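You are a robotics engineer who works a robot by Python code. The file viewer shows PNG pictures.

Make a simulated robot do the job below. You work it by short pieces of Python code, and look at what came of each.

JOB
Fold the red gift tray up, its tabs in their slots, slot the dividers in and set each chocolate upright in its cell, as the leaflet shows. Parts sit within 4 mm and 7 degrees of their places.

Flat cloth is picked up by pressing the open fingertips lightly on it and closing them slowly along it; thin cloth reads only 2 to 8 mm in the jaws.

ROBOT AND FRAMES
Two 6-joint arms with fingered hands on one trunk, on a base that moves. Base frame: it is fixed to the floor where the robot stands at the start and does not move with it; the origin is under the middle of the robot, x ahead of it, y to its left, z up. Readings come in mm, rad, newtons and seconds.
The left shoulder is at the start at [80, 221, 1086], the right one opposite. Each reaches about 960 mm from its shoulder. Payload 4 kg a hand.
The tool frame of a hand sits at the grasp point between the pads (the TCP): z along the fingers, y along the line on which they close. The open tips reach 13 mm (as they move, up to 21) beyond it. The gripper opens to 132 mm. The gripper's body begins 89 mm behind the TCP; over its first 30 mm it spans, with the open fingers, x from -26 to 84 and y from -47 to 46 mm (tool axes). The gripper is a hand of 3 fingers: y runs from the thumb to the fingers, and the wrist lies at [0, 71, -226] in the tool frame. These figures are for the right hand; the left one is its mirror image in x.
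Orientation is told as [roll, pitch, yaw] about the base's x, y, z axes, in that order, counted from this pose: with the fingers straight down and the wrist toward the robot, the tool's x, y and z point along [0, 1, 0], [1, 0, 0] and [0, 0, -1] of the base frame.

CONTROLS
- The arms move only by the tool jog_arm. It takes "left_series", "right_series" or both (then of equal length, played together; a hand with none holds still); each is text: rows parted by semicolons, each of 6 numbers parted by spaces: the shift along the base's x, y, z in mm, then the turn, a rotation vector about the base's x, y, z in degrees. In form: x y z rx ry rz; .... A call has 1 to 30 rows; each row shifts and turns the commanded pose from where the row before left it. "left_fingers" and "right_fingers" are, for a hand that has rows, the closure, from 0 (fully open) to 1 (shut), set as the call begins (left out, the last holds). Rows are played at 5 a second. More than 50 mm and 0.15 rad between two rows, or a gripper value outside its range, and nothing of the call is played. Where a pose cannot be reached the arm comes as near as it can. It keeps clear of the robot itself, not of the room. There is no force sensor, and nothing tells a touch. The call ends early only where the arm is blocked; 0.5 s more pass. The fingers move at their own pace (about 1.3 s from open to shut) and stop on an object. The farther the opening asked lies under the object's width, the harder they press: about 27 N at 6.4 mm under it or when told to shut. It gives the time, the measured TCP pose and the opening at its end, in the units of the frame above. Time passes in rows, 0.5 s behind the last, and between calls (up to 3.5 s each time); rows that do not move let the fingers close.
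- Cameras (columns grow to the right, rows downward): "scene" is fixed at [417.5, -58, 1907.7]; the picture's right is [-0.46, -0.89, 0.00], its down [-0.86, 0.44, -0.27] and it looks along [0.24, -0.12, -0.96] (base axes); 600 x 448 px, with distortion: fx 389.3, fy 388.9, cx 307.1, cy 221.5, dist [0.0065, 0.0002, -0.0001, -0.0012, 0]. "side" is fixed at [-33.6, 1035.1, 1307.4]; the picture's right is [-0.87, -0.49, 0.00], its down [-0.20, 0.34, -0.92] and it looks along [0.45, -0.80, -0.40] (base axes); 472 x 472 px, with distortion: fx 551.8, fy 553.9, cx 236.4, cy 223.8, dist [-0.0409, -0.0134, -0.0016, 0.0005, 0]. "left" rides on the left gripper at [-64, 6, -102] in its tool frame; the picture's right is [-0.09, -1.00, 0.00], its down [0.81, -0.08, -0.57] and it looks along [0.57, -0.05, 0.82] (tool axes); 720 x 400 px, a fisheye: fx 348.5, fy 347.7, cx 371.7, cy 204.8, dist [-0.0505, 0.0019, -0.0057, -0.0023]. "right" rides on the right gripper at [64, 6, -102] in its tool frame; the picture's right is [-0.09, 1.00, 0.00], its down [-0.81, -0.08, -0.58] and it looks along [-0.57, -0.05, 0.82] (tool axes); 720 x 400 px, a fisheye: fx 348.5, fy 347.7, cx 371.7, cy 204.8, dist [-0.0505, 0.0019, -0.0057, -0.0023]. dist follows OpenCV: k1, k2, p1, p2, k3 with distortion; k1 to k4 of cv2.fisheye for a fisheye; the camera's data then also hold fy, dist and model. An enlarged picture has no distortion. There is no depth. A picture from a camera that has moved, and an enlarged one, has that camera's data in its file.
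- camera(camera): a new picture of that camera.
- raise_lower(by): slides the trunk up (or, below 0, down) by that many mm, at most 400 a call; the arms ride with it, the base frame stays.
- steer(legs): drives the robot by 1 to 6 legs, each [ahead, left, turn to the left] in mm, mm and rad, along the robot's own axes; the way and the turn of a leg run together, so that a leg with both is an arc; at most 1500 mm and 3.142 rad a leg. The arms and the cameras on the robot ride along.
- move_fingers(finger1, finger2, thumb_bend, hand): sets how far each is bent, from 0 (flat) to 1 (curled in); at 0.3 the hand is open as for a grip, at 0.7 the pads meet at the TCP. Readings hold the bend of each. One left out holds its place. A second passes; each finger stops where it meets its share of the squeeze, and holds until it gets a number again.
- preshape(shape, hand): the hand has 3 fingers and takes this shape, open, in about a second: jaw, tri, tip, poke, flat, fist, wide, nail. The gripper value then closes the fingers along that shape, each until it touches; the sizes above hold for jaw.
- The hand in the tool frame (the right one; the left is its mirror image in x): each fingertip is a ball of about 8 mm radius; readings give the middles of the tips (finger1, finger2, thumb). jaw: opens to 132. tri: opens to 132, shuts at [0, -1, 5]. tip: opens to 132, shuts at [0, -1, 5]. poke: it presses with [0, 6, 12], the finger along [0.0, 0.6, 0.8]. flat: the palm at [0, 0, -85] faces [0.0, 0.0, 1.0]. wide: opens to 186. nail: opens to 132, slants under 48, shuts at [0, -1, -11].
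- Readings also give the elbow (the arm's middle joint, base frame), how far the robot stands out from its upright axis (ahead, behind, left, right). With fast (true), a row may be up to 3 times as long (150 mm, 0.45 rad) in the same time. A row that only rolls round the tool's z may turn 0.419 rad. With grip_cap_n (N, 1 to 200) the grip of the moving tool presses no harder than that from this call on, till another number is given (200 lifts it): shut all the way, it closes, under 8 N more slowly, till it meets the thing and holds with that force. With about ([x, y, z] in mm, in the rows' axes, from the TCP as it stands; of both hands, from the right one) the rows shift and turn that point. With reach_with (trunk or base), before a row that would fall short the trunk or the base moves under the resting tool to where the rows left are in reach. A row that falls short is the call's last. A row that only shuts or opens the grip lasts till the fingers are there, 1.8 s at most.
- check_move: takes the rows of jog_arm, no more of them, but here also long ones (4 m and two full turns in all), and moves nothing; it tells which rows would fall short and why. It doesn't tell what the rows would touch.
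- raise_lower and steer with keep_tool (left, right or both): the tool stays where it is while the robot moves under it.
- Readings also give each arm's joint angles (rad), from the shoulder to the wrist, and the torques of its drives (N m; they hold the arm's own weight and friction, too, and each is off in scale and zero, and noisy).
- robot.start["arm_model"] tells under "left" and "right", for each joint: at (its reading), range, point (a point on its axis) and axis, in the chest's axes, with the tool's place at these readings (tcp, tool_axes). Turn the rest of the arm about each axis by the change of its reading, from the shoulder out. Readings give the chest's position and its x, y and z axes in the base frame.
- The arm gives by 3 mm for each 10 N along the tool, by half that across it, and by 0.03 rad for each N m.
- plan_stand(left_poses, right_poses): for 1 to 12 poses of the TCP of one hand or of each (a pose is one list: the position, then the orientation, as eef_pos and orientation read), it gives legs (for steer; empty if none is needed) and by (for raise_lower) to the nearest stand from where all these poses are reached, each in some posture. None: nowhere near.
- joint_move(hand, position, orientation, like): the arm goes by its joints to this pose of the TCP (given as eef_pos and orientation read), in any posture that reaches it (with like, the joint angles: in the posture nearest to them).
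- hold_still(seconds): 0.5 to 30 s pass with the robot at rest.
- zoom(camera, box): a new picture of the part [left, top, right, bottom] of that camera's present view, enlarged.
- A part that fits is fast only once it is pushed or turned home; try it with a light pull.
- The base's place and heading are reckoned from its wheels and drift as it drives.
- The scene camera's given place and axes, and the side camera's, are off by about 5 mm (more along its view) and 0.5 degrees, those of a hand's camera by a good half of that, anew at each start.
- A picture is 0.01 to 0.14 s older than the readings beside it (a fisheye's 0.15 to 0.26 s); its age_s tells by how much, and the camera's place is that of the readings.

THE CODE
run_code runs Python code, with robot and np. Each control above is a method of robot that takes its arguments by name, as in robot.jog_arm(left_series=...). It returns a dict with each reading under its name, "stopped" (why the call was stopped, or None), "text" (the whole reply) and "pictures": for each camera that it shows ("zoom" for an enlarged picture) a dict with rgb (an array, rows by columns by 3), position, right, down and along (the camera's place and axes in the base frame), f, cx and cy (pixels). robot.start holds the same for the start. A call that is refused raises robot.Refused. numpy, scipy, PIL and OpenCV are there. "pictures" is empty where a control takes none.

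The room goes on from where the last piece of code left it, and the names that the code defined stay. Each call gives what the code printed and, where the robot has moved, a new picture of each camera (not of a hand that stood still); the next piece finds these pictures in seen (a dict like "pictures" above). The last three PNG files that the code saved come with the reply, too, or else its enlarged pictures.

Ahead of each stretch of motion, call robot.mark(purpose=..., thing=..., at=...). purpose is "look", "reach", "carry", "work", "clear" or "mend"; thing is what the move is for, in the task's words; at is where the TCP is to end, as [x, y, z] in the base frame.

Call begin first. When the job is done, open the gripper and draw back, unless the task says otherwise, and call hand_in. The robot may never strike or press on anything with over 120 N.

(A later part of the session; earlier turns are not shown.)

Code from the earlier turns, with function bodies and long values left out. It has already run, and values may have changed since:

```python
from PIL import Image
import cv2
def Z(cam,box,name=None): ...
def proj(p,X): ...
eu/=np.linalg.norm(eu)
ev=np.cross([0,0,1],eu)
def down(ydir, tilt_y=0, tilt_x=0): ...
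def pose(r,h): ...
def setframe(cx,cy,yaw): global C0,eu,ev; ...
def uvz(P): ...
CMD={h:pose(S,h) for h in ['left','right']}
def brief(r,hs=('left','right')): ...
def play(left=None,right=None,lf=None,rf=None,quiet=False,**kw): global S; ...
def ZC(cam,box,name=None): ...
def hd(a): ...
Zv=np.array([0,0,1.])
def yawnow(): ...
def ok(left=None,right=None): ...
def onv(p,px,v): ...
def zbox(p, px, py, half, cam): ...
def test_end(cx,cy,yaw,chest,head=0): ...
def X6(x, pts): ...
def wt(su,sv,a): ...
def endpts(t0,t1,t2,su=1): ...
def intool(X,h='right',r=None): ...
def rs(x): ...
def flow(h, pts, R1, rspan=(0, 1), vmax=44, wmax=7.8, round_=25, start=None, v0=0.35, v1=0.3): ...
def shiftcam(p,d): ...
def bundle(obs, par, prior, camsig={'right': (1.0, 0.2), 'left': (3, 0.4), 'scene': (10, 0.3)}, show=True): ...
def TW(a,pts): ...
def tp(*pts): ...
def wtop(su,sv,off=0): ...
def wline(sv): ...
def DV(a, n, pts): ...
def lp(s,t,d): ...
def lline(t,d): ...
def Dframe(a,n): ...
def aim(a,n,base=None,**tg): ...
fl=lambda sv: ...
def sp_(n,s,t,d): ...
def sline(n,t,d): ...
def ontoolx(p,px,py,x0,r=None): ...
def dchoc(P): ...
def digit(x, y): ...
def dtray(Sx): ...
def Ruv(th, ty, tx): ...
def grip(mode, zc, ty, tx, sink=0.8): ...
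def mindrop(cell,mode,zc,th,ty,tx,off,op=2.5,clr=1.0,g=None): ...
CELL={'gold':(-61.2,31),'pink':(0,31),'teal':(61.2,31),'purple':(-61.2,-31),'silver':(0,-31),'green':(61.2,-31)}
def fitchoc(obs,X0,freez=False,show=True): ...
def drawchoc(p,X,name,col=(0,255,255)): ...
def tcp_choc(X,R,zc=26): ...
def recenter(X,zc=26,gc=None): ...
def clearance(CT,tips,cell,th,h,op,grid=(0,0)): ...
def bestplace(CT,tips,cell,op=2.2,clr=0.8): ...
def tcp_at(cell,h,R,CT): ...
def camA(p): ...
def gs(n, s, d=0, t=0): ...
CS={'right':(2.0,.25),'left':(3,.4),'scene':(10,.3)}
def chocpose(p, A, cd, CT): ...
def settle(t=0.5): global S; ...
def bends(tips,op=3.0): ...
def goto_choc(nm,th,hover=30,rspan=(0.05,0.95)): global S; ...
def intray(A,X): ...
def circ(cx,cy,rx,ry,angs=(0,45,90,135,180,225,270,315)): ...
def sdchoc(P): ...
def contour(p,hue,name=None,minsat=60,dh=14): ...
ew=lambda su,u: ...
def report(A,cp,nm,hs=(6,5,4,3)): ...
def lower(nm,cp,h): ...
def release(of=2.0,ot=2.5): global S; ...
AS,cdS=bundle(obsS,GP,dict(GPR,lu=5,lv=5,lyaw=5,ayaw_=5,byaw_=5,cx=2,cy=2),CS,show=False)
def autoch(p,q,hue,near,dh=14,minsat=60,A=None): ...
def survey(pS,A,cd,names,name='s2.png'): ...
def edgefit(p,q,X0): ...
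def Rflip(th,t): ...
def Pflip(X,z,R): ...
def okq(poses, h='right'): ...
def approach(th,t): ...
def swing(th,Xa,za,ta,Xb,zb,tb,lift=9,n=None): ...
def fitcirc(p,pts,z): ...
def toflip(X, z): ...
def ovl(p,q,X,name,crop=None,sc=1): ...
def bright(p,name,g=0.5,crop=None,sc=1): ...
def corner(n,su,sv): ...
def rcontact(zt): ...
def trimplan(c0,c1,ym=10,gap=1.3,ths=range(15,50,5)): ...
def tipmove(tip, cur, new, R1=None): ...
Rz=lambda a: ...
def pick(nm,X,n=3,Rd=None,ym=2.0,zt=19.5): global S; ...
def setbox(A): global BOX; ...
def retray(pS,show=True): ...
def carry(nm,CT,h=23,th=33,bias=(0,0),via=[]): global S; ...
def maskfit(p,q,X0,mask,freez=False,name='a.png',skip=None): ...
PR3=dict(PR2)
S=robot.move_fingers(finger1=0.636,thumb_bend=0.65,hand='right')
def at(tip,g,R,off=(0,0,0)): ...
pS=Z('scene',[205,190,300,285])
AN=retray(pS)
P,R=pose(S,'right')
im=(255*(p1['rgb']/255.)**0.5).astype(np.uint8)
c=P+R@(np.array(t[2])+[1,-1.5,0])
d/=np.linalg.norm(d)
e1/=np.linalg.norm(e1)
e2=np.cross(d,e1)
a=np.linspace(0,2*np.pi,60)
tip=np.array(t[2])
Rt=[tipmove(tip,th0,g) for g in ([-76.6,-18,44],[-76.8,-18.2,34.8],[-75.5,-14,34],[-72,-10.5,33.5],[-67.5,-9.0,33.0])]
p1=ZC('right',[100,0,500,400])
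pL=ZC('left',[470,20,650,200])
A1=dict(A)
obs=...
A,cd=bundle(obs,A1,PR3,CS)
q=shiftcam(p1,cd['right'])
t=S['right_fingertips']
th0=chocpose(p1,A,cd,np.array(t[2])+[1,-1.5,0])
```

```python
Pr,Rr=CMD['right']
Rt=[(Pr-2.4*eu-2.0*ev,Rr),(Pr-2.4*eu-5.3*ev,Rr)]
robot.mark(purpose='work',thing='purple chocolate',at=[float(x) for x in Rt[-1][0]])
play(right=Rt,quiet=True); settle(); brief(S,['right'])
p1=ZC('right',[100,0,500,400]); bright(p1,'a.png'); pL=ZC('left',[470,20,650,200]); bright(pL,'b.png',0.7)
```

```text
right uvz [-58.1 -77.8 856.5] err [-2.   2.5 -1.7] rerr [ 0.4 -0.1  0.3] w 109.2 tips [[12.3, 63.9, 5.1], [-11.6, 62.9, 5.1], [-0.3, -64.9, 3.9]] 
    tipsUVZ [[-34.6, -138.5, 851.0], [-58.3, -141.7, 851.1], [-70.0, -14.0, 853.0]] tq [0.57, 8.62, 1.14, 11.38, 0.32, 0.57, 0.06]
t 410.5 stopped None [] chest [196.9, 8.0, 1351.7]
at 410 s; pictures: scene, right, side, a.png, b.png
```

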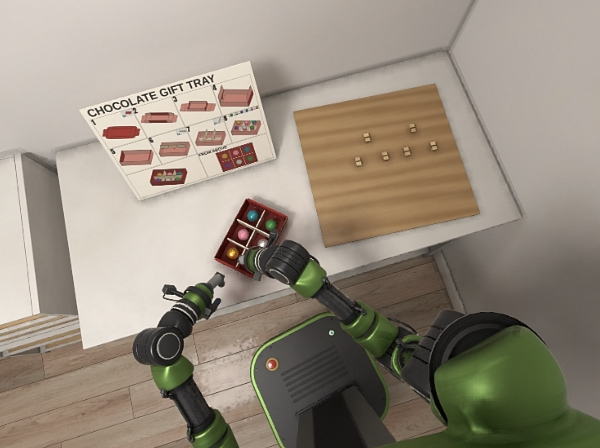

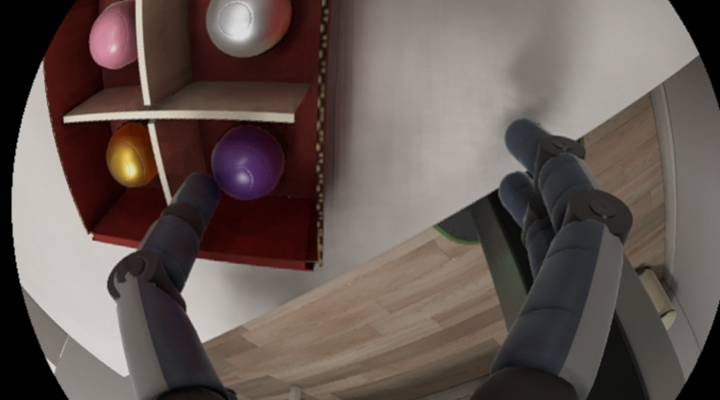

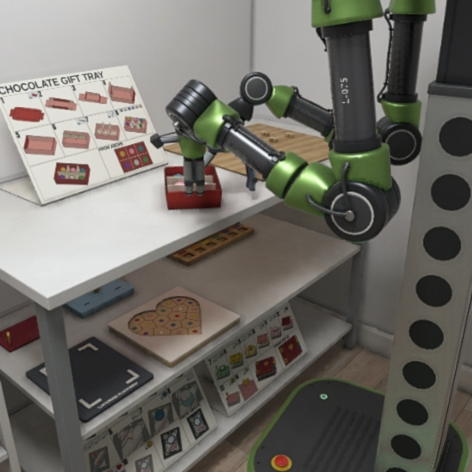

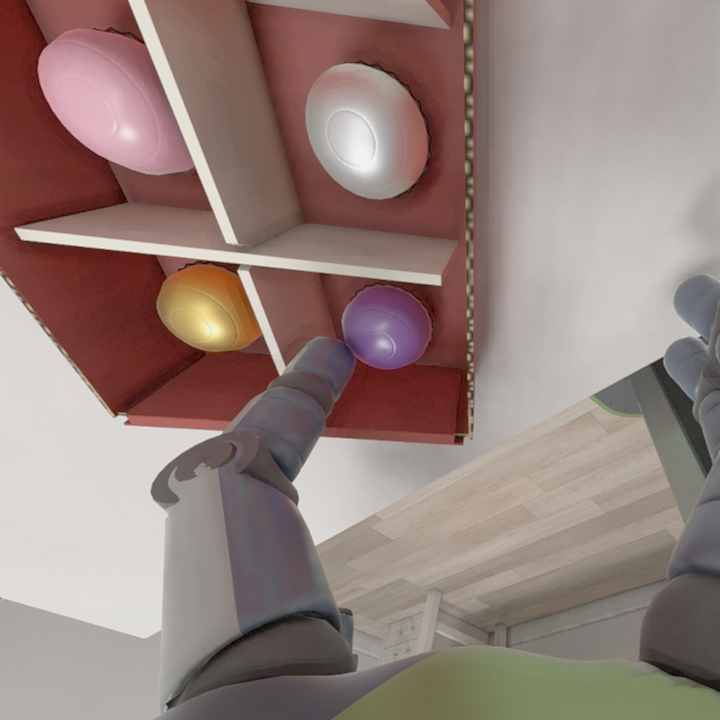

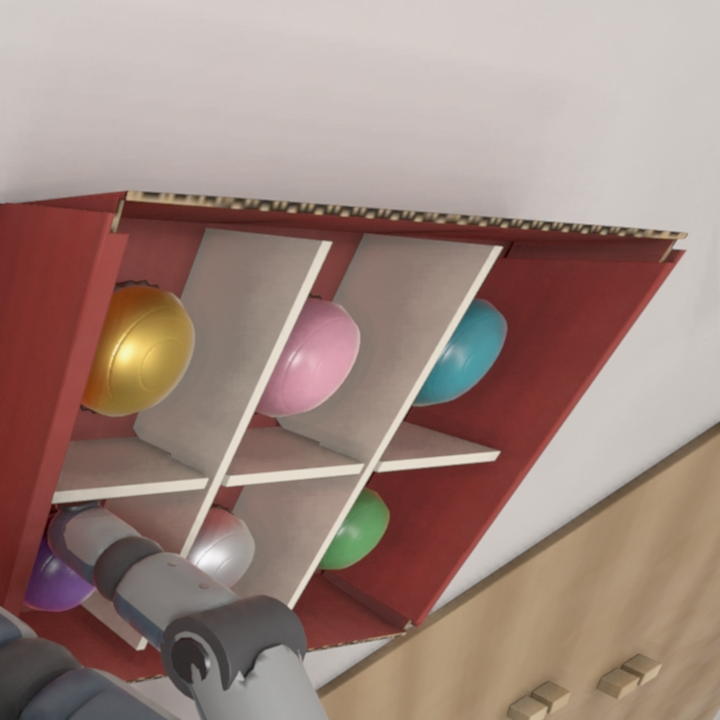

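```python
A1=dict(A)
obs=[('right',p1,[(gs('b',1),18,233),(gs('b',1,1,-1.5),127,202),(gs('b',-1),441,280),(gs('b',-1,1,-1.5),459,240),(lp(-28.7,0,0),232,243),(lp(-31.9,0,0),243,268),(lline(0,0),135,0),(lline(0,0),281,372),(wtop(-1,1),114,414),(wtop(-1,-1),470,437),(wline(1),0,272),(wline(-1),469,0),(fl(1),206,354),(gs('a',-1,1,1.5),450,29),(tp([-90.9,60,0],[-90.9,0,0]),225,355),(tp([-90.9,60,0],[-90.9,0,0]),458,369)])]
A,cd=bundle(obs,A1,PR3,CS)
q=shiftcam(p1,cd['right'])
for nm,L in (('silver',[(305,108),(350,61),(431,143),(380,199)]),('purple',[(342,325),(388,282),(434,326),(388,370)])):
    print(nm,intray(A,fitchoc([(q,L)],TW(A,[[*CELL[nm],0]])[0],show=False)).round(1))
t=S['right_fingertips']; th0=chocpose(p1,A,cd,np.array(t[2])+[1,-1.5,0]); print(th0.round(1),rcontact(th0[2]))
obsL=[('left',pL,[(gs('b',1),326,242),(gs('b',-1),140,648),(gs('a',1),498,247),(lp(-31.9,0,0),206,484),(lp(-28.7,0,0),226,481),(lp(28.7,0,0),360,469),(lp(31.9,0,0),377,467),(lp(1,0,0),498,456),(lline(0,0),54,498),(gs('a',[10,50],0,0),293,606),(wtop(-1,1),127,195),(wtop(1,1),686,235),(wtop(1,-1),405,629),(corner('b',-1,1),135,437),(corner('a',-1,1),277,427)])]
AL,cdL=bundle(obsL,A,PR3,CS)
```

```text
{'cx': '696.8±1.9', 'cy': '-24.6±1.9', 'yaw': '37.1±0.3', 'F': '83.3±0.9', 'N': '84.8±1.0', 'lu': '-1.1±0.6', 'lv': '2.6±0.6', 'lh': '35.8±0.2', 'lyaw': '0.8±0.4', 'lpitch': '0.0±0.0', 'llean': '-0.0±0.1', 'hl': '88.4±0.2', 'H': '35.7±0.2', 'hs': '58.2±0.2', 'ayaw_': '-2.0±0.6', 'byaw_': '-2.6±0.4'}
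right [-0.2 -0.   0.9 -0.1  0.2  0. ] res mm [-0.4  0.   1.2 -0.1 -0.2 -0.1 -0.2  0.2  0.8  3.2 -1.7 -2.1  0.1 -0.3 -0.4  1.1  0.3  0.4 -0.3  0.1 -0.   0.2  0.   1.3  0.1]
silver [ -0.1 -33.6   0. ]
purple [-63.3 -30.6   0. ]
[-67.7 -14.1  31.1] 17.8
{'cx': '696.9±2.6', 'cy': '-26.0±2.5', 'yaw': '37.2±0.4', 'F': '84.3±1.2', 'N': '85.7±1.2', 'lu': '-0.5±0.5', 'lv': '1.4±0.9', 'lh': '35.7±0.2', 'lyaw': '0.9±0.2', 'lpitch': '0.0±0.0', 'llean': '-0.0±0.1', 'hl': '88.4±0.2', 'H': '35.7±0.2', 'hs': '58.3±0.2', 'ayaw_': '-0.8±0.6', 'byaw_': '-2.0±0.6'}
left [-0.   0.7 -0.1 -0.   0.6  0. ] res mm [ 0.4  0.4  0.7  0.3 -0.2  0.3  2.6 -0.5 -1.3  0.2  3.2 -0.5 -0.8  0.1 -0.  -0.2  0.2  0.4 -0.1 -0.1  0.1 -0.   0.4  0.6 -1.  -0.2 -0.9 -0.1]
at 410 s; pictures: none, as the robot has not moved
```

```python
tip=np.array(t[2]); Pr,Rr=CMD['right']
Pg,_=tipmove(tip,th0,[45.0,-11.5,32.0]); up=[(Pr+5*Zv+0.7*ev,Rr)]
Rt=up+flow('right',[Pr+23*Zv+1*ev,Pg+22*Zv,Pg+6*Zv],Rr,start=up[-1],vmax=34,round_=9,v0=0.45)+[(Pg,Rr)]; print(len(Rt),[uvz(p+r@tip).round(0).tolist() for p,r in Rt]); ok(right=Rt)
robot.mark(purpose='reach',thing='green chocolate',at=[float(x) for x in Pg])
play(right=Rt,quiet=True); settle(); brief(S,['right'])
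p1=ZC('right',[100,0,500,400]); bright(p1,'a.png')
pS=Z('scene',[205,190,300,285]); AN=retray(pS); survey(pS,AN,cdS,['gold','purple','pink','teal'],'s3.png')
```

```text
8 [[-68.0, -16.0, 859.0], [-63.0, -15.0, 875.0], [-38.0, -15.0, 877.0], [-6.0, -15.0, 877.0], [23.0, -14.0, 877.0], [43.0, -14.0, 874.0], [45.0, -14.0, 861.0], [45.0, -14.0, 855.0]]
right uvz [ 54.5 -75.6 857.8] err [-2.1  2.1 -1.3] rerr [ 0.4 -0.   0.3] w 109.2 tips [[12.3, 63.9, 5.1], [-11.6, 62.9, 5.1], [-0.3, -64.9, 3.9]] 
    tipsUVZ [[78.0, -136.3, 852.3], [54.3, -139.5, 852.4], [42.7, -11.8, 854.2]] tq [0.55, 11.34, 1.06, 11.87, 0.42, 0.56, 0.07]
t 413.0 stopped None [] chest [197.2, 7.8, 1351.7]
(-94, -55, 42) 10.2 3.9 0.93
(-94, 55, 42) 6.0 10.0 0.99
(94, -55, 42) 21.2 22.1 0.27
(94, 55, 42) -3.5 4.6 0.98
tray [695.15 -25.6   37.44] moved [-3.14 -0.48  2.09] res px [-0.2  0.1  0.3 -0.  -0.1 -0.1]
gold [-59.3  32.1] off [1.7 1.3] res 0.14 dr 0.35
purple [-62.2 -30.2] off [-1.2  0.6] res 0.11 dr 0.4
pink [ 1.4 30.1] off [ 1.4 -0.7] res 0.13 dr 0.38
teal [62.1 31.8] off [1.1 1. ] res 0.12 dr 0.42
at 413 s; pictures: scene, right, side, a.png, s3.png
```

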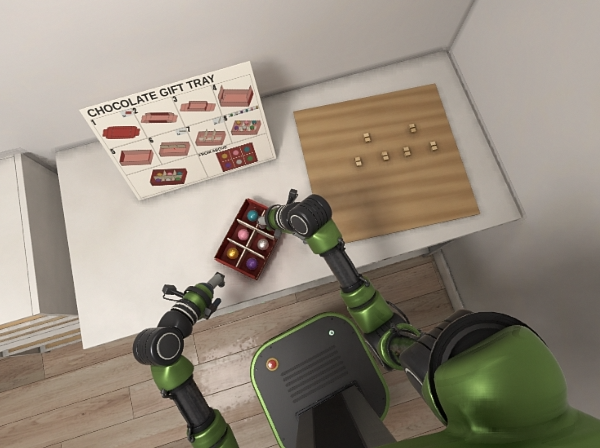

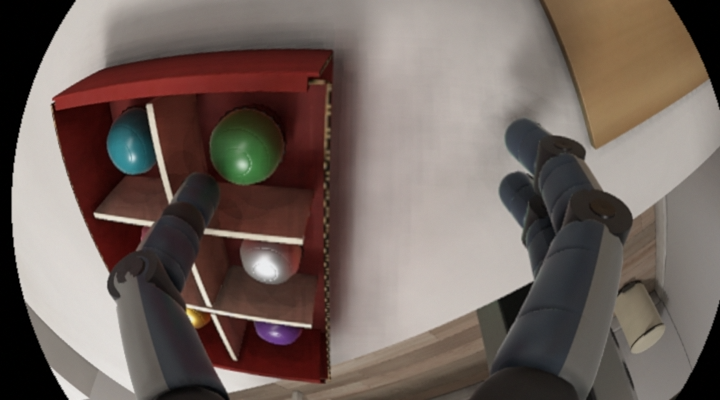

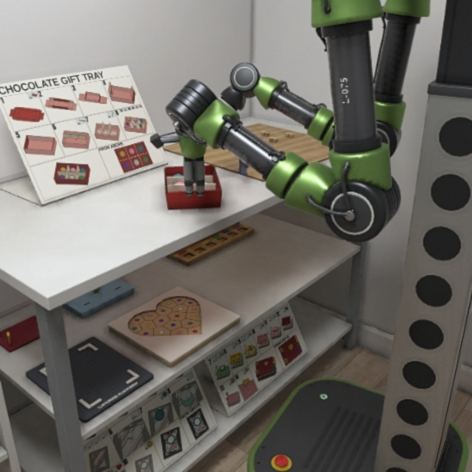

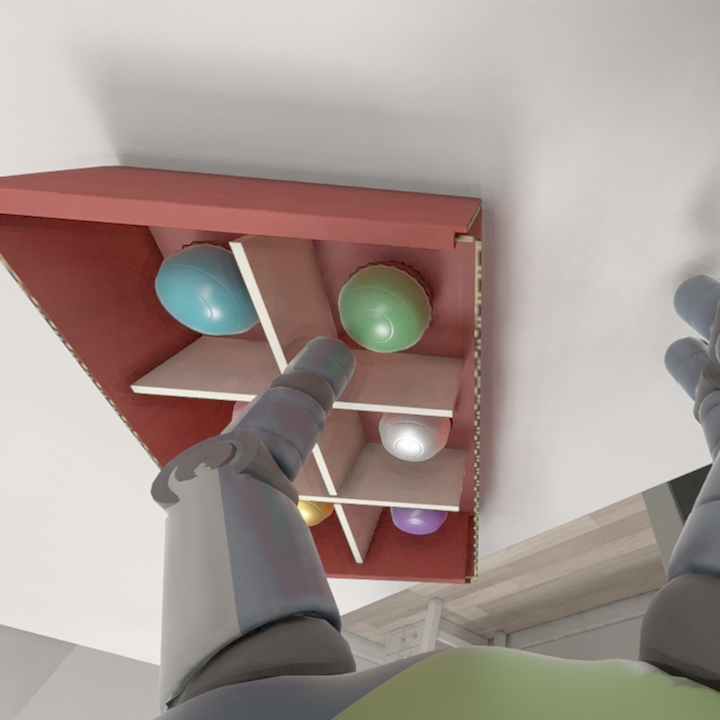

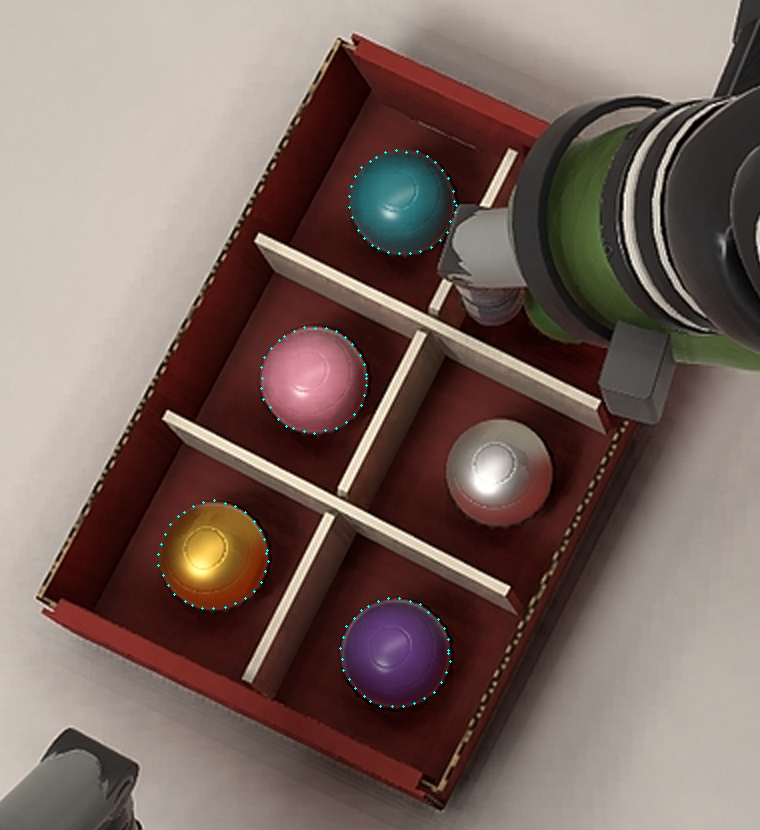

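```python
A1=dict(A)
obs=[('right',p1,[(gs('a',1),133,389),(gs('a',1,1,-1.5),203,335),(gs('a',-1),452,413),(gs('a',-1,1,-1.5),463,357),(gs('b',-1),458,507),(gs('b',-1,1,-1.5),463,449),(lp(-28.7,0,0),333,493),(lp(1,0,0),235,242),(lp(-1,0,0),360,561),(wtop(1,-1),479,239),(wtop(-1,-1),475,580),(wline(1),0,258),(wline(1),158,465),(fl(1),150,228)])]
A,cd=bundle(obs,A1,PR3,CS)
q=shiftcam(p1,cd['right'])
for nm,L in (('green',[(338,307),(386,261),(434,302),(386,353)]),('teal',[(155,283),(203,241),(215,335)])):
    print(nm,intray(A,fitchoc([(q,L)],TW(A,[[*CELL[nm],0]])[0],show=False)).round(1))
t=S['right_fingertips']; th0=chocpose(p1,A,cd,np.array(t[2])+[1,-1.5,0]); print(th0.round(1),rcontact(th0[2]))
```

```text
{'cx': '697.5±2.0', 'cy': '-23.7±1.9', 'yaw': '37.0±0.3', 'F': '82.8±0.9', 'N': '84.7±0.9', 'lu': '-2.0±0.6', 'lv': '2.5±0.6', 'lh': '35.7±0.2', 'lyaw': '0.8±0.3', 'lpitch': '0.0±0.0', 'llean': '-0.0±0.1', 'hl': '88.4±0.2', 'H': '35.8±0.2', 'hs': '58.1±0.2', 'ayaw_': '-1.6±0.5', 'byaw_': '-2.2±0.9'}
right [-0.2 -0.2  0.5  0.   0.1  0. ] res mm [ 0.2 -0.7 -0.3  0.5 -0.3 -0.5  0.6  0.3 -0.3 -0.1  2.5  0.1  0.1  1.9 -0.2 -0.1 -1.1 -0.  -0.1  0.2  0.2 -0.9 -0.2  0.1  0.1]
green [ 58.3 -28.6   0. ]
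teal [60.7 32.6  0. ]
[ 45.5 -12.7  32. ] 16.6
at 413 s; pictures: none, as the robot has not moved
```

```python
Pr,Rr=CMD['right']
Rt=[(Pr+1.4*eu-2.4*ev,Rr),(Pr+2.9*eu-4.9*ev,Rr)]
robot.mark(purpose='work',thing='green chocolate',at=[float(x) for x in Rt[-1][0]])
play(right=Rt,quiet=True); settle(); brief(S,['right'])
p1=ZC('right',[100,0,500,400]); bright(p1,'a.png'); pL=ZC('left',[470,20,650,200]); bright(pL,'b.png',0.7)
```

```text
right uvz [ 58.2 -79.  857.9] err [-1.3  3.6 -1.2] rerr [ 0.4 -0.   0.3] w 109.2 tips [[12.3, 63.9, 5.1], [-11.6, 62.9, 5.1], [-0.3, -64.9, 3.9]] 
    tipsUVZ [[81.7, -139.7, 852.4], [58.0, -143.0, 852.5], [46.3, -15.2, 854.3]] tq [0.95, 12.53, 0.89, 11.46, 0.4, 0.59, 0.09]
t 414.3 stopped None [] chest [197.2, 7.8, 1351.7]
at 414 s; pictures: scene, right, side, a.png, b.png
```

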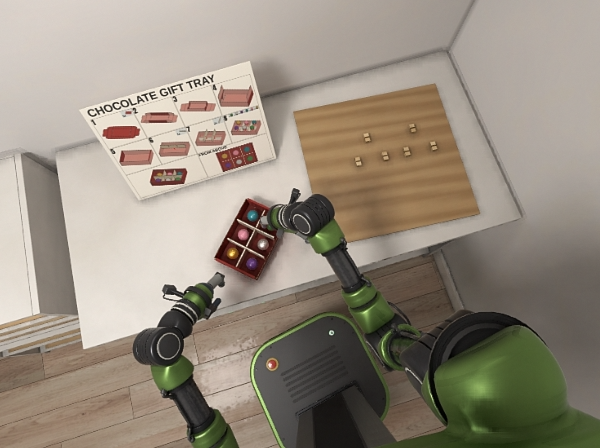

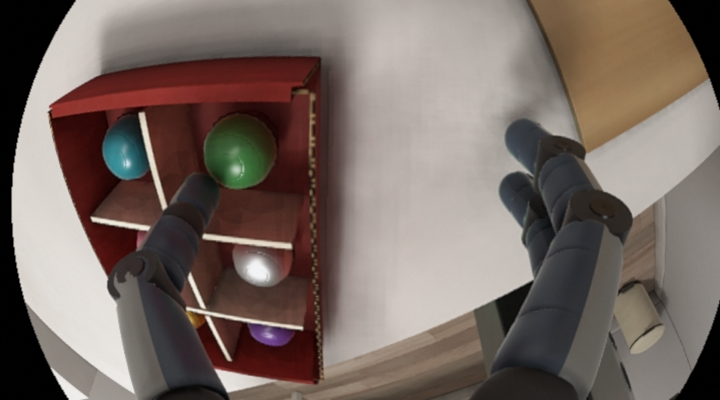

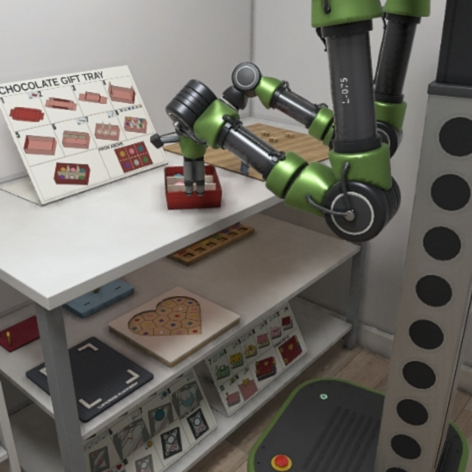

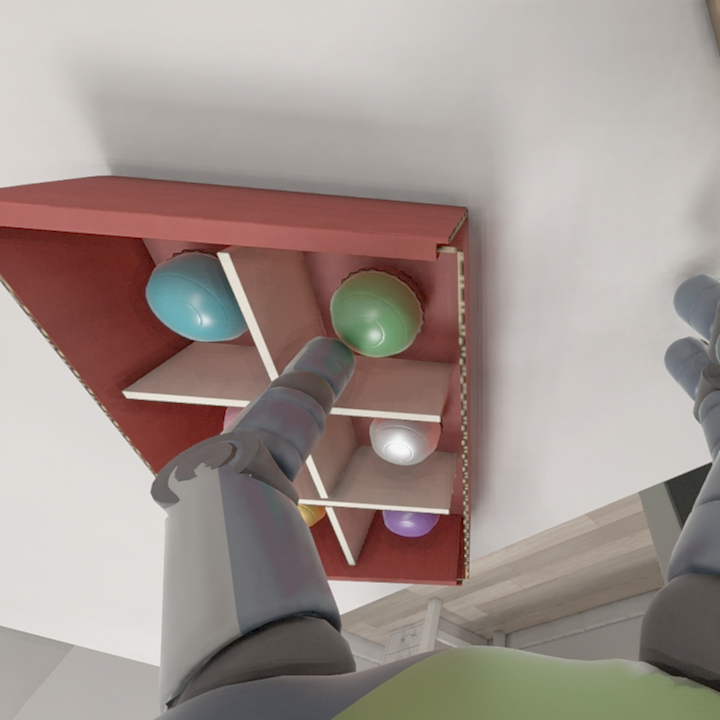

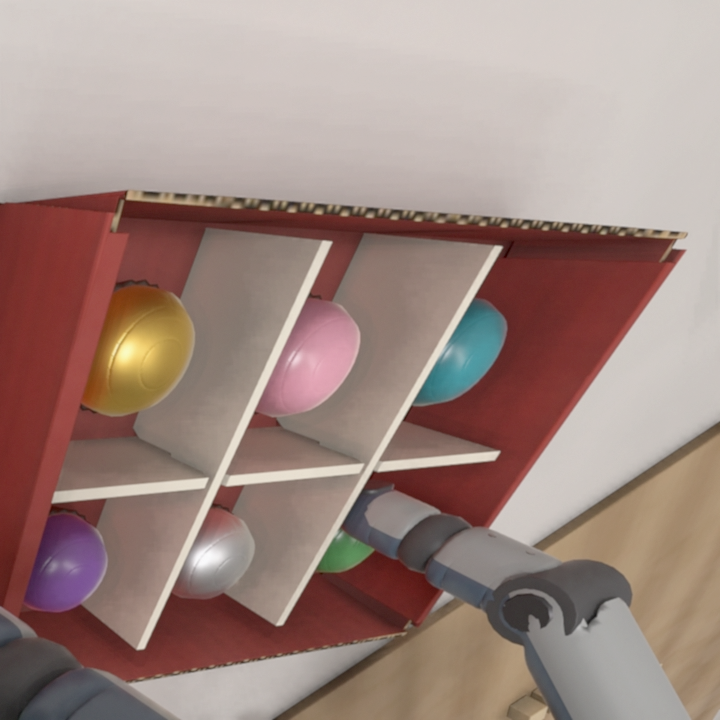

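```python
A1=dict(A)
obs=[('right',p1,[(gs('a',1),124,395),(gs('a',1,1,-1.5),194,342),(gs('a',-1),440,418),(gs('a',-1,1,-1.5),453,363),(gs('b',-1),448,511),(gs('b',-1,1,-1.5),456,453),(lp(-28.7,0,0),325,497),(lp(1,0,0),223,253),(lp(-1,0,0),353,564),(wtop(1,-1),460,250),(wtop(-1,-1),467,582),(wline(1),0,275),(wline(1),153,473),(fl(1),143,239)])]
A,cd=bundle(obs,A1,PR3,CS)
q=shiftcam(p1,cd['right'])
for nm,L in (('green',[(330,312),(378,267),(426,308),(378,358)]),('teal',[(146,291),(194,249),(206,342)])):
    print(nm,intray(A,fitchoc([(q,L)],TW(A,[[*CELL[nm],0]])[0],show=False)).round(1))
t=S['right_fingertips']; th0=chocpose(p1,A,cd,np.array(t[2])+[1,-1.5,0]); print(th0.round(1),rcontact(th0[2]))
```

```text
{'cx': '697.5±2.0', 'cy': '-24.7±1.9', 'yaw': '37.1±0.3', 'F': '83.4±0.9', 'N': '85.2±0.9', 'lu': '-2.2±0.6', 'lv': '2.8±0.6', 'lh': '35.7±0.2', 'lyaw': '0.9±0.4', 'lpitch': '0.0±0.0', 'llean': '-0.0±0.1', 'hl': '88.4±0.2', 'H': '35.7±0.2', 'hs': '58.1±0.2', 'ayaw_': '-1.8±0.5', 'byaw_': '-2.7±1.0'}
right [ 0.   0.2  2.2 -0.1  0.1 -0. ] res mm [ 0.4 -0.5  0.3 -0.1 -0.3 -0.3  0.4  0.1 -0.1 -0.1  1.7  0.1 -0.1  1.9 -0.4 -0.  -1.3 -0.   0.1  0.1 -0.1 -0.6  0.4 -0.3 -0.1]
green [ 59.1 -29.8   0. ]
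teal [61.  32.6  0. ]
[ 48.3 -15.2  33.7] 14.200000000000001
at 414 s; pictures: none, as the robot has not moved
```

```python
setframe(697.2,-25.0,37.1)
Pr,Rr=CMD['right']; d=1.2*eu-1.7*ev-0.4*Zv
play(right=[(Pr+d,Rr)],quiet=True); brief(S,['right'])
Pr,Rr=CMD['right']; Rp=down(-hd(yawnow()+0.5)); FM=np.array([0.5,69.0,5.1])
Ph,_=at(FM,[0,-50.5,51],Rp,(1.5,-2.0,1.0))
up=[(Pr+6*Zv-0.6*eu+0.8*ev,Rr)]
Rt=up+flow('right',[Pr+26*Zv,Ph+4*Zv+10*eu-14*ev,Ph],Rp,(0.15,0.95),start=up[-1],vmax=32,round_=10,v0=0.45); print(len(Rt)); ok(right=Rt); ok(right=Rt+[(Ph-20*Zv,Rp),(Ph-20*Zv-18*ev,Rp)])
robot.mark(purpose='reach',thing='silver chocolate',at=[float(x) for x in Ph-20*Zv])
play(right=Rt,rf=0.35,quiet=True); settle(); brief(S,['right'])
p1=ZC('right',[200,0,600,400]); bright(p1,'a.png'); pL=ZC('left',[470,20,650,200]); bright(pL,'b.png',0.7)
```

```text
right uvz [ 59.  -82.5 857.5] err [-3.   3.1 -1.2] rerr [ 0.4 -0.1  0.3] w 109.2 tips [[12.3, 63.9, 5.1], [-11.6, 62.9, 5.1], [-0.3, -64.9, 3.9]] 
    tipsUVZ [[82.4, -143.1, 852.0], [58.8, -146.4, 852.1], [47.1, -18.6, 854.0]] tq [0.92, 10.73, 0.95, 11.71, 0.48, 0.61, 0.0]
t 414.8 stopped None [] chest [197.2, 7.8, 1351.7]
7
right uvz [ -0.   18.2 879.5] err [-0.4  1.7 -0.3] rerr [0.5 0.2 0.6] w 119.7 tips [[12.0, 67.8, 5.1], [-11.9, 68.8, 4.3], [-0.3, -69.6, 3.8]] 
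    tipsUVZ [[13.2, -49.3, 874.2], [-10.7, -50.8, 875.2], [-1.7, 87.8, 875.8]] tq [0.26, 15.9, 1.06, 11.23, 0.1, 0.74, 0.14]
t 417.1 stopped None [] chest [197.2, 9.2, 1351.2]
at 417 s; pictures: scene, right, side, a.png, b.png
```

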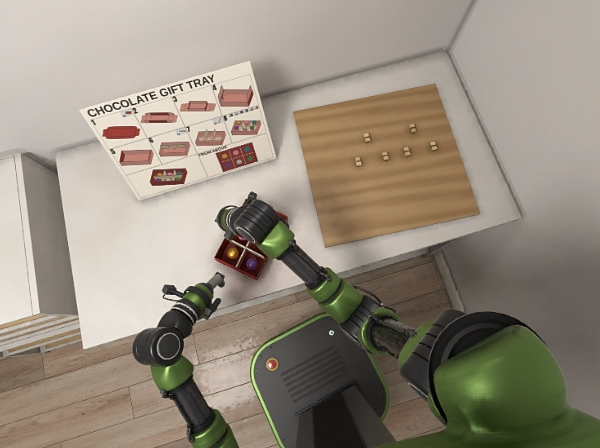

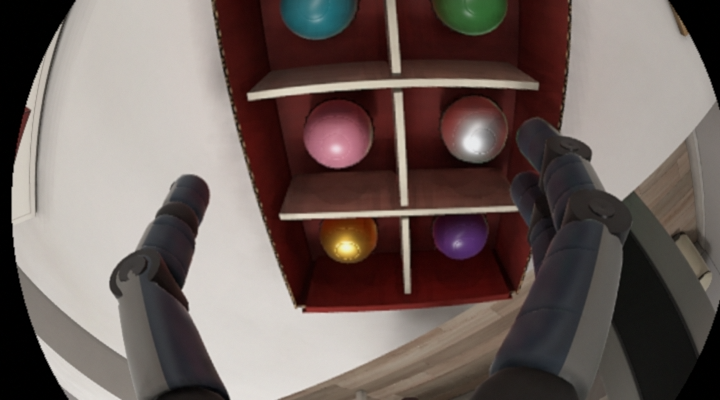

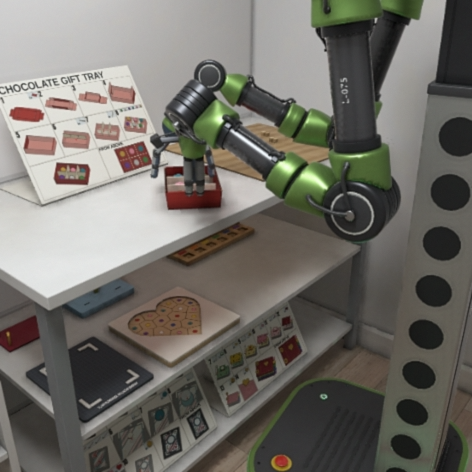

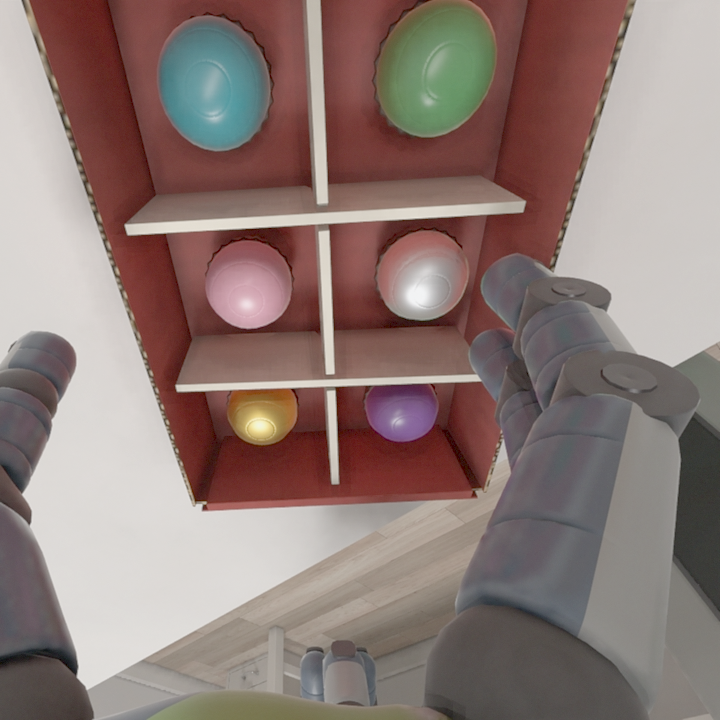

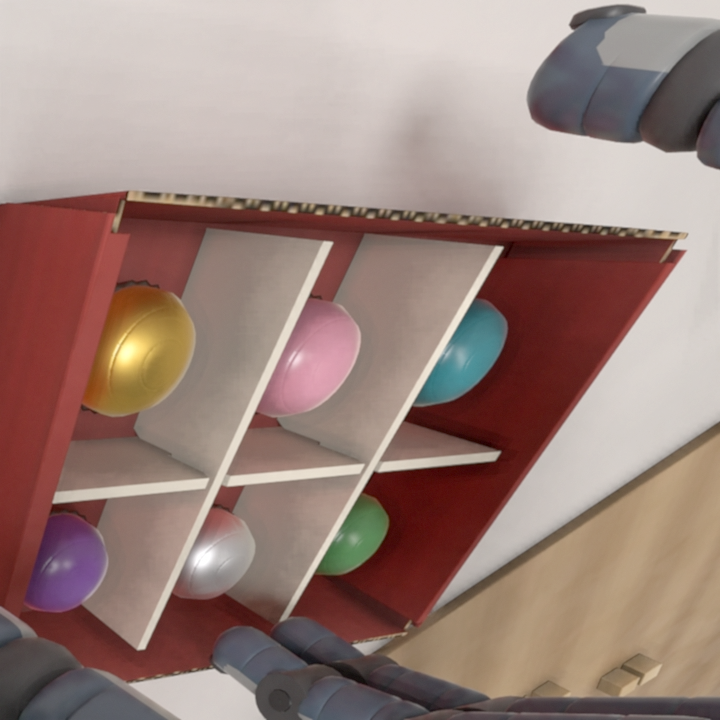

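```python
A1=dict(A)
obs=[('right',p1,[(gs('a',1),126,230),(gs('a',1,1,-1.5),155,195),(gs('a',-1),524,207),(gs('a',-1,1,-1.5),480,176),(gs('b',1),177,388),(gs('b',1,1,-1.5),198,335),(gs('b',-1,1,-1.5),454,326),(lp(-28.7,0,0),330,373),(lp(31.9,0,0),322,204),(lline(0,0),313,0),(lp(-1,0,0),335,484),(wtop(-1,1),195,504),(wtop(-1,-1),484,490),(wline(1),28,0),(wline(-1),633,0),(wline(-1),555,265),(fl(1),109,0),(fl(1),219,436),(fl(-1),526,0),(fl(-1),446,428),(tp([-90.9,60,0],[-90.9,0,0]),300,433)])]
A,cd=bundle(obs,A1,PR3,CS)
q=shiftcam(p1,cd['right'])
for nm,L in (('green',[(373,80),(497,55),(428,137),(395,22)]),('teal',[(158,70),(274,90),(205,13),(222,151)]),('pink',[(204,280),(294,278),(247,236),(249,329)]),('silver',[(375,272),(470,272),(424,227),(422,321)]),('gold',[(227,410),(298,408),(262,446)]),('purple',[(365,408),(438,406),(401,442)])):
    print(nm,intray(A,fitchoc([(q,L)],TW(A,[[*CELL[nm],0]])[0],show=False)).round(1))
t=S['right_fingertips']; F_=[chocpose(p1,A,cd,np.array(x)+[1,-1.5,0]) for x in t]; print(np.round(F_,1))
P,R=pose(S,'right'); im=(255*(p1['rgb']/255.)**0.5).astype(np.uint8)
for x in t:
    c=P+R@(np.array(x)+[1,-1.5,0]); d=c-p1['position']; d/=np.linalg.norm(d); e1=np.cross(d,Zv); e1/=np.linalg.norm(e1); e2=np.cross(d,e1)
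    a=np.linspace(0,2*np.pi,60); cv2.polylines(im,[proj(p1,c+8*(np.cos(a)[:,None]*e1+np.sin(a)[:,None]*e2)).round().astype(np.int32)],True,(0,255,0),1)
Image.fromarray(cv2.resize(im[200:440,360:600],None,fx=3,fy=3,interpolation=cv2.INTER_CUBIC)).save('a.png')
```

```text
{'cx': '695.7±1.9', 'cy': '-25.7±1.9', 'yaw': '37.2±0.3', 'F': '84.5±0.6', 'N': '83.8±0.7', 'lu': '-1.4±0.7', 'lv': '2.2±0.4', 'lh': '35.7±0.2', 'lyaw': '0.9±0.2', 'lpitch': '0.0±0.0', 'llean': '-0.0±0.1', 'hl': '88.4±0.2', 'H': '35.7±0.2', 'hs': '58.1±0.2', 'ayaw_': '-2.1±0.3', 'byaw_': '-2.8±0.5'}
right [ 0.4  0.2  0.5 -0.   0.1 -0. ] res mm [ 0.4 -0.5  0.8 -0.3 -0.2 -0.3 -0.2 -0.3  0.1 -0.4 -1.9  0.3  1.  -0.2 -0.1  2.   0.   2.5  0.3 -0.1 -0.6  0.   0.3  0.9  0.2  0.1  0.1  0.6 -0.2  0.9 -0.6
 -0.1  0.6]
green [ 60.9 -31.3   0. ]
teal [62.3 31.2  0. ]
pink [ 0.5 30.   0. ]
silver [ -1.  -34.5   0. ]
gold [-62.1  32.2   0. ]
purple [-64.3 -31.9   0. ]
[[ 14.4 -46.   52.1]
 [ -9.5 -47.4  53.2]
 [ -0.3  91.2  53.5]]
at 417 s; pictures: a.png
```

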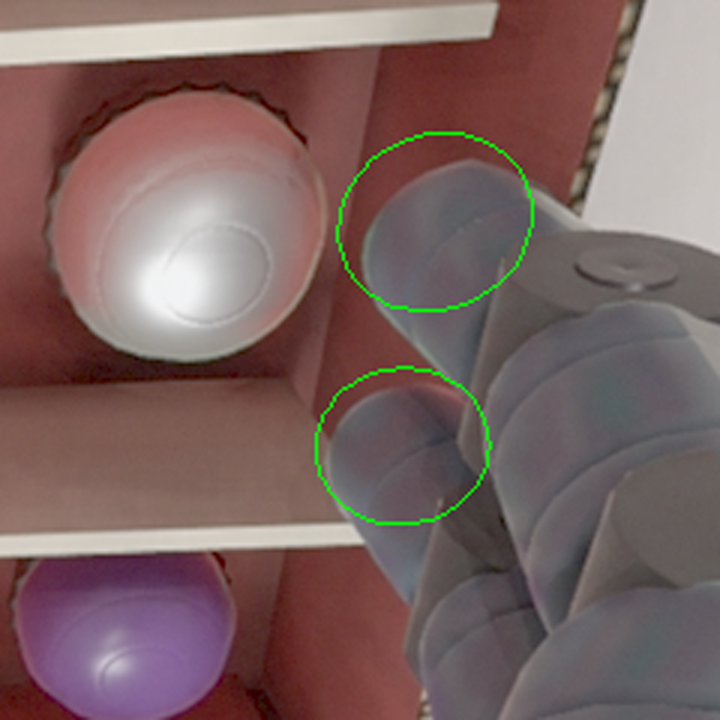

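```python
Pr,Rr=CMD['right']
Rt=[(Pr-1.2*ev-0.3*eu-k*Zv,Rr) for k in (7,15,20.2)]; ok(right=Rt)
play(right=Rt,quiet=True); brief(S,['right'])
```

```text
right uvz [ -1.4  17.5 860. ] err [-1.5  2.2  0.4] rerr [0.3 0.3 0.1] w 119.7 tips [[12.0, 67.8, 5.1], [-11.9, 68.8, 4.3], [-0.3, -69.6, 3.8]] 
    tipsUVZ [[11.3, -50.2, 854.9], [-12.6, -51.4, 855.9], [-2.5, 87.1, 856.1]] tq [0.29, 15.34, 1.24, 11.57, 0.15, 0.7, 0.07]
t 418.1 stopped None [] chest [197.2, 9.1, 1351.1]
at 418 s; pictures: scene, right, side
```

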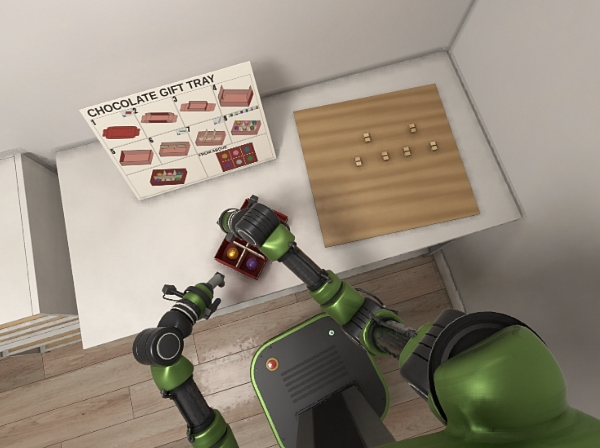

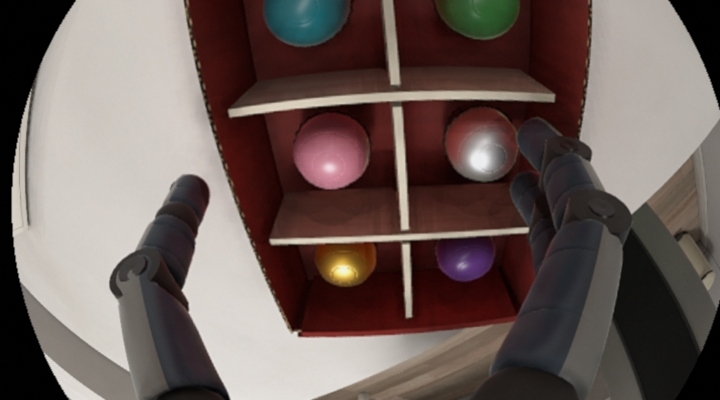

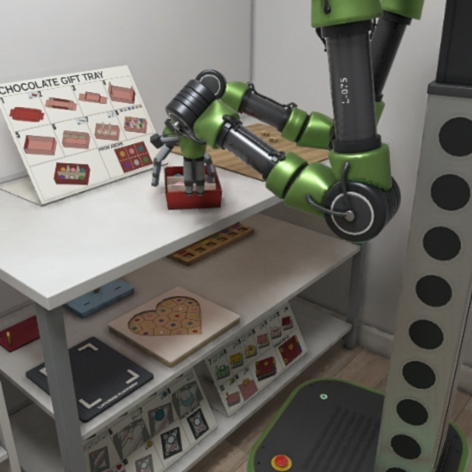

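```python
Pr,Rr=CMD['right']
Rt=[(Pr+0.5*eu+0.2*ev-2.4*Zv,Rr),(Pr+0.8*eu+2.0*ev-2.6*Zv,Rr),(Pr+0.8*eu+3.8*ev-2.6*Zv,Rr)]
robot.mark(purpose='work',thing='silver chocolate',at=[float(x) for x in Rt[-1][0]])
play(right=Rt,quiet=True); settle(); brief(S,['right'])
p1=ZC('right',[200,0,600,400]); bright(p1,'a.png'); pL=ZC('left',[470,20,650,200]); bright(pL,'b.png',0.7)
```

```text
right uvz [  0.5  20.8 856.8] err [-0.4  1.7 -0.2] rerr [0.3 0.3 0.1] w 119.6 tips [[12.0, 67.8, 5.1], [-11.9, 68.8, 4.3], [-0.3, -69.6, 3.8]] 
    tipsUVZ [[13.2, -46.8, 851.7], [-10.7, -48.1, 852.7], [-0.6, 90.4, 852.9]] tq [0.38, 15.63, 0.88, 11.95, 0.24, 0.66, 0.1]
t 419.6 stopped None [] chest [197.2, 9.1, 1351.2]
at 420 s; pictures: scene, right, side, a.png, b.png
```

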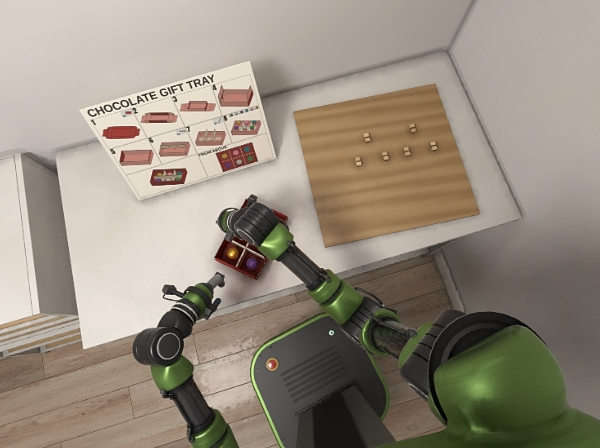

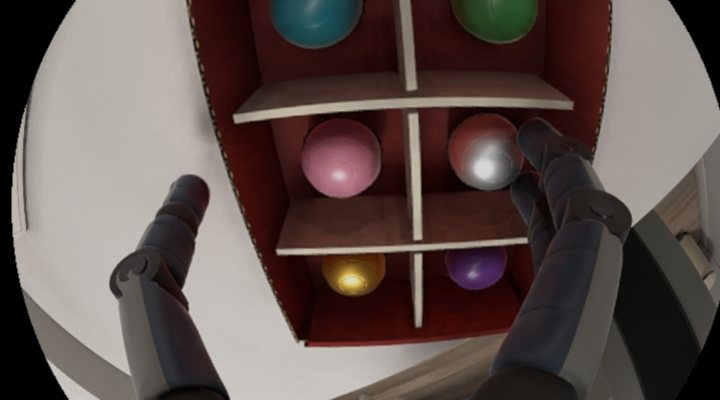

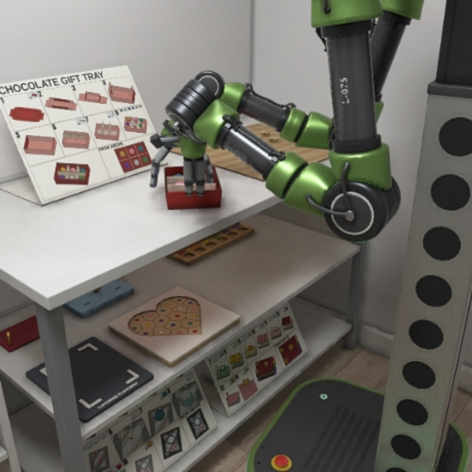

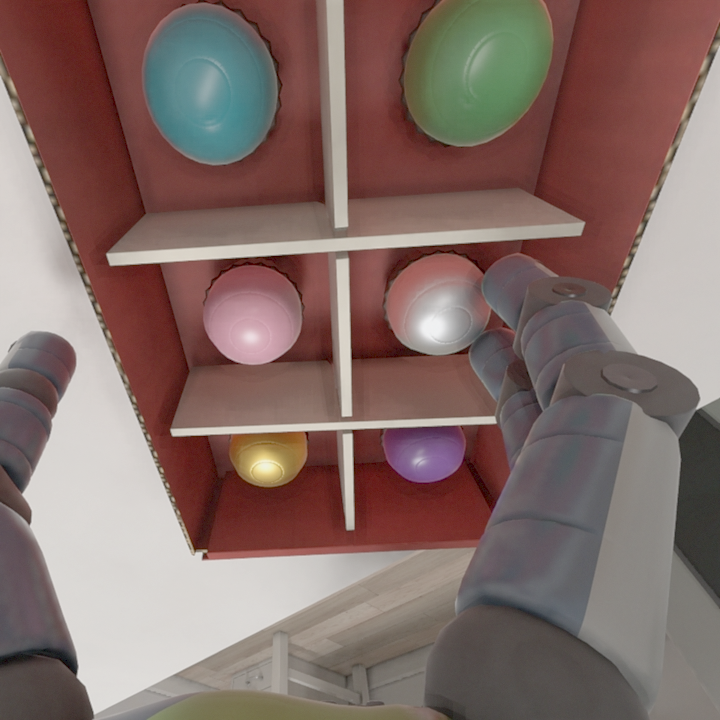

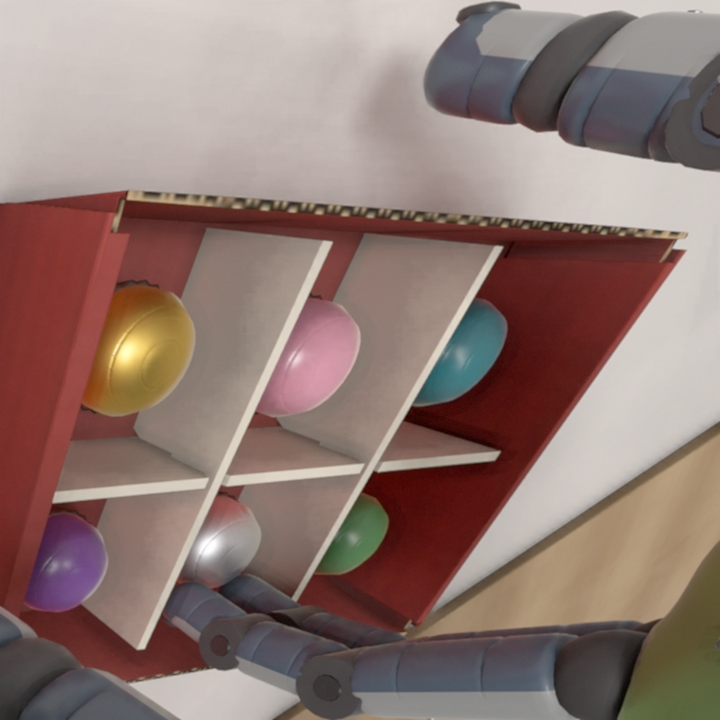

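```python
A1=dict(A)
obs=[('right',p1,[(gs('a',1),108,260),(gs('a',1,1,-1.5),147,212),(gs('a',-1),583,229),(gs('a',-1,1,-1.5),518,188),(gs('b',1),172,433),(gs('b',1,1,-1.5),196,365),(lp(-28.7,0,0),347,415),(lp(31.9,0,0),342,227),(lline(0,0),336,0),(lp(-1,0,0),351,530),(wtop(-1,1),193,552),(wline(1),0,70),(wline(-1),718,48),(wline(-1),613,305),(fl(1),88,0),(fl(1),216,472),(fl(-1),579,0),(fl(-1),533,192),(tp([-90.9,60,0],[-90.9,0,0]),320,466)])]
A,cd=bundle(obs,A1,PR3,CS)
q=shiftcam(p1,cd['right'])
for nm,L in (('green',[(400,85),(553,45),(465,147)]),('teal',[(143,75),(283,95),(195,1),(218,165)]),('pink',[(201,308),(305,306),(252,258),(252,365)]),('silver',[(383,302),(440,249),(440,355),(400,262),(478,262)])):
    print(nm,intray(A,fitchoc([(q,L)],TW(A,[[*CELL[nm],0]])[0],show=False)).round(1))
t=S['right_fingertips']; F_=[chocpose(p1,A,cd,np.array(x)) for x in t]; print(np.round(F_,1)); TC=chocpose(p1,A,cd,np.zeros(3)); print(TC.round(1))
pz=Z('scene',[205,190,300,285],'c.png'); pz2=Z('side',[150,150,240,240],'d.png')
```

```text
{'cx': '695.6±1.9', 'cy': '-25.6±2.0', 'yaw': '37.1±0.3', 'F': '83.8±0.6', 'N': '82.8±0.6', 'lu': '-1.3±0.8', 'lv': '1.5±0.3', 'lh': '35.7±0.2', 'lyaw': '1.0±0.3', 'lpitch': '0.0±0.0', 'llean': '-0.0±0.1', 'hl': '88.4±0.2', 'H': '35.8±0.2', 'hs': '58.1±0.2', 'ayaw_': '-2.3±0.3', 'byaw_': '-2.5±0.7'}
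right [ 0.  -0.  -0.5 -0.1  0.1  0. ] res mm [ 0.5 -0.8  0.1 -0.2  0.1 -0.3  0.5 -0.2  0.4 -0.5 -1.5  0.6  0.1  1.8 -0.1  2.4  0.4 -0.2 -0.8 -0.6  0.5 -0.3  0.2 -0.1  0.3 -0.5 -0.1 -0.1  0.3]
green [ 60.4 -31.7   0. ]
teal [62.  30.8  0. ]
pink [ 0.4 29.5  0. ]
silver [ -1.  -30.3   0. ]
[[ 13.6 -45.5  28.6]
 [-10.3 -46.7  29.6]
 [ -0.1  91.8  29.6]]
[ 1.  22.2 33.6]
at 420 s; pictures: c.png, d.png
```

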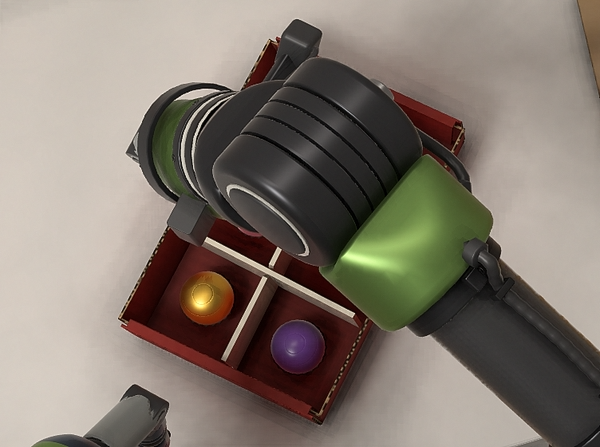

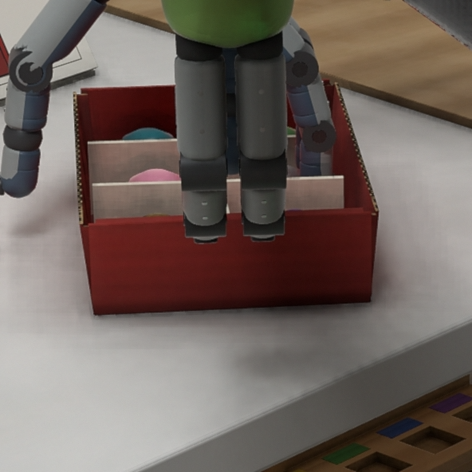

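```python
Pr,Rr=CMD['right']
up=[(Pr+5*Zv-1.5*ev,Rr),(Pr+17*Zv-2.5*ev,Rr),(Pr+27*Zv-4*ev,Rr)]
Pq=Pr-1.0*eu-22.2*ev+4.0*Zv
Rt=[(Pr+28*Zv-12*ev,Rr),(Pq+23*Zv+1*ev,Rr),(Pq+16*Zv,Rr),(Pq+6*Zv,Rr),(Pq,Rr)]; ok(right=up+Rt)
robot.mark(purpose='reach',thing='red gift tray',at=[float(x) for x in Pq])
play(right=up,quiet=True); play(right=Rt,rf=0.16,quiet=True); brief(S,['right'])
p1=ZC('right',[140,0,600,400]); bright(p1,'a.png'); pz2=Z('side',[150,150,240,240],'d.png')
```

```text
right uvz [ -1.2  -1.7 858.9] err [-1.1  1.4 -2.1] rerr [0.3 0.3 0.1] w 156.1 tips [[11.9, 86.6, -2.1], [-12.0, 86.9, -1.9], [0.3, -87.3, -3.6]] 
    tipsUVZ [[11.7, -88.2, 861.0], [-12.2, -88.8, 861.0], [-1.8, 85.6, 862.4]] tq [0.69, 14.2, 1.14, 11.74, 0.29, 0.71, 0.03]
t 422.0 stopped None [] chest [197.1, 9.1, 1351.2]
at 422 s; pictures: scene, right, side, a.png, d.png
```

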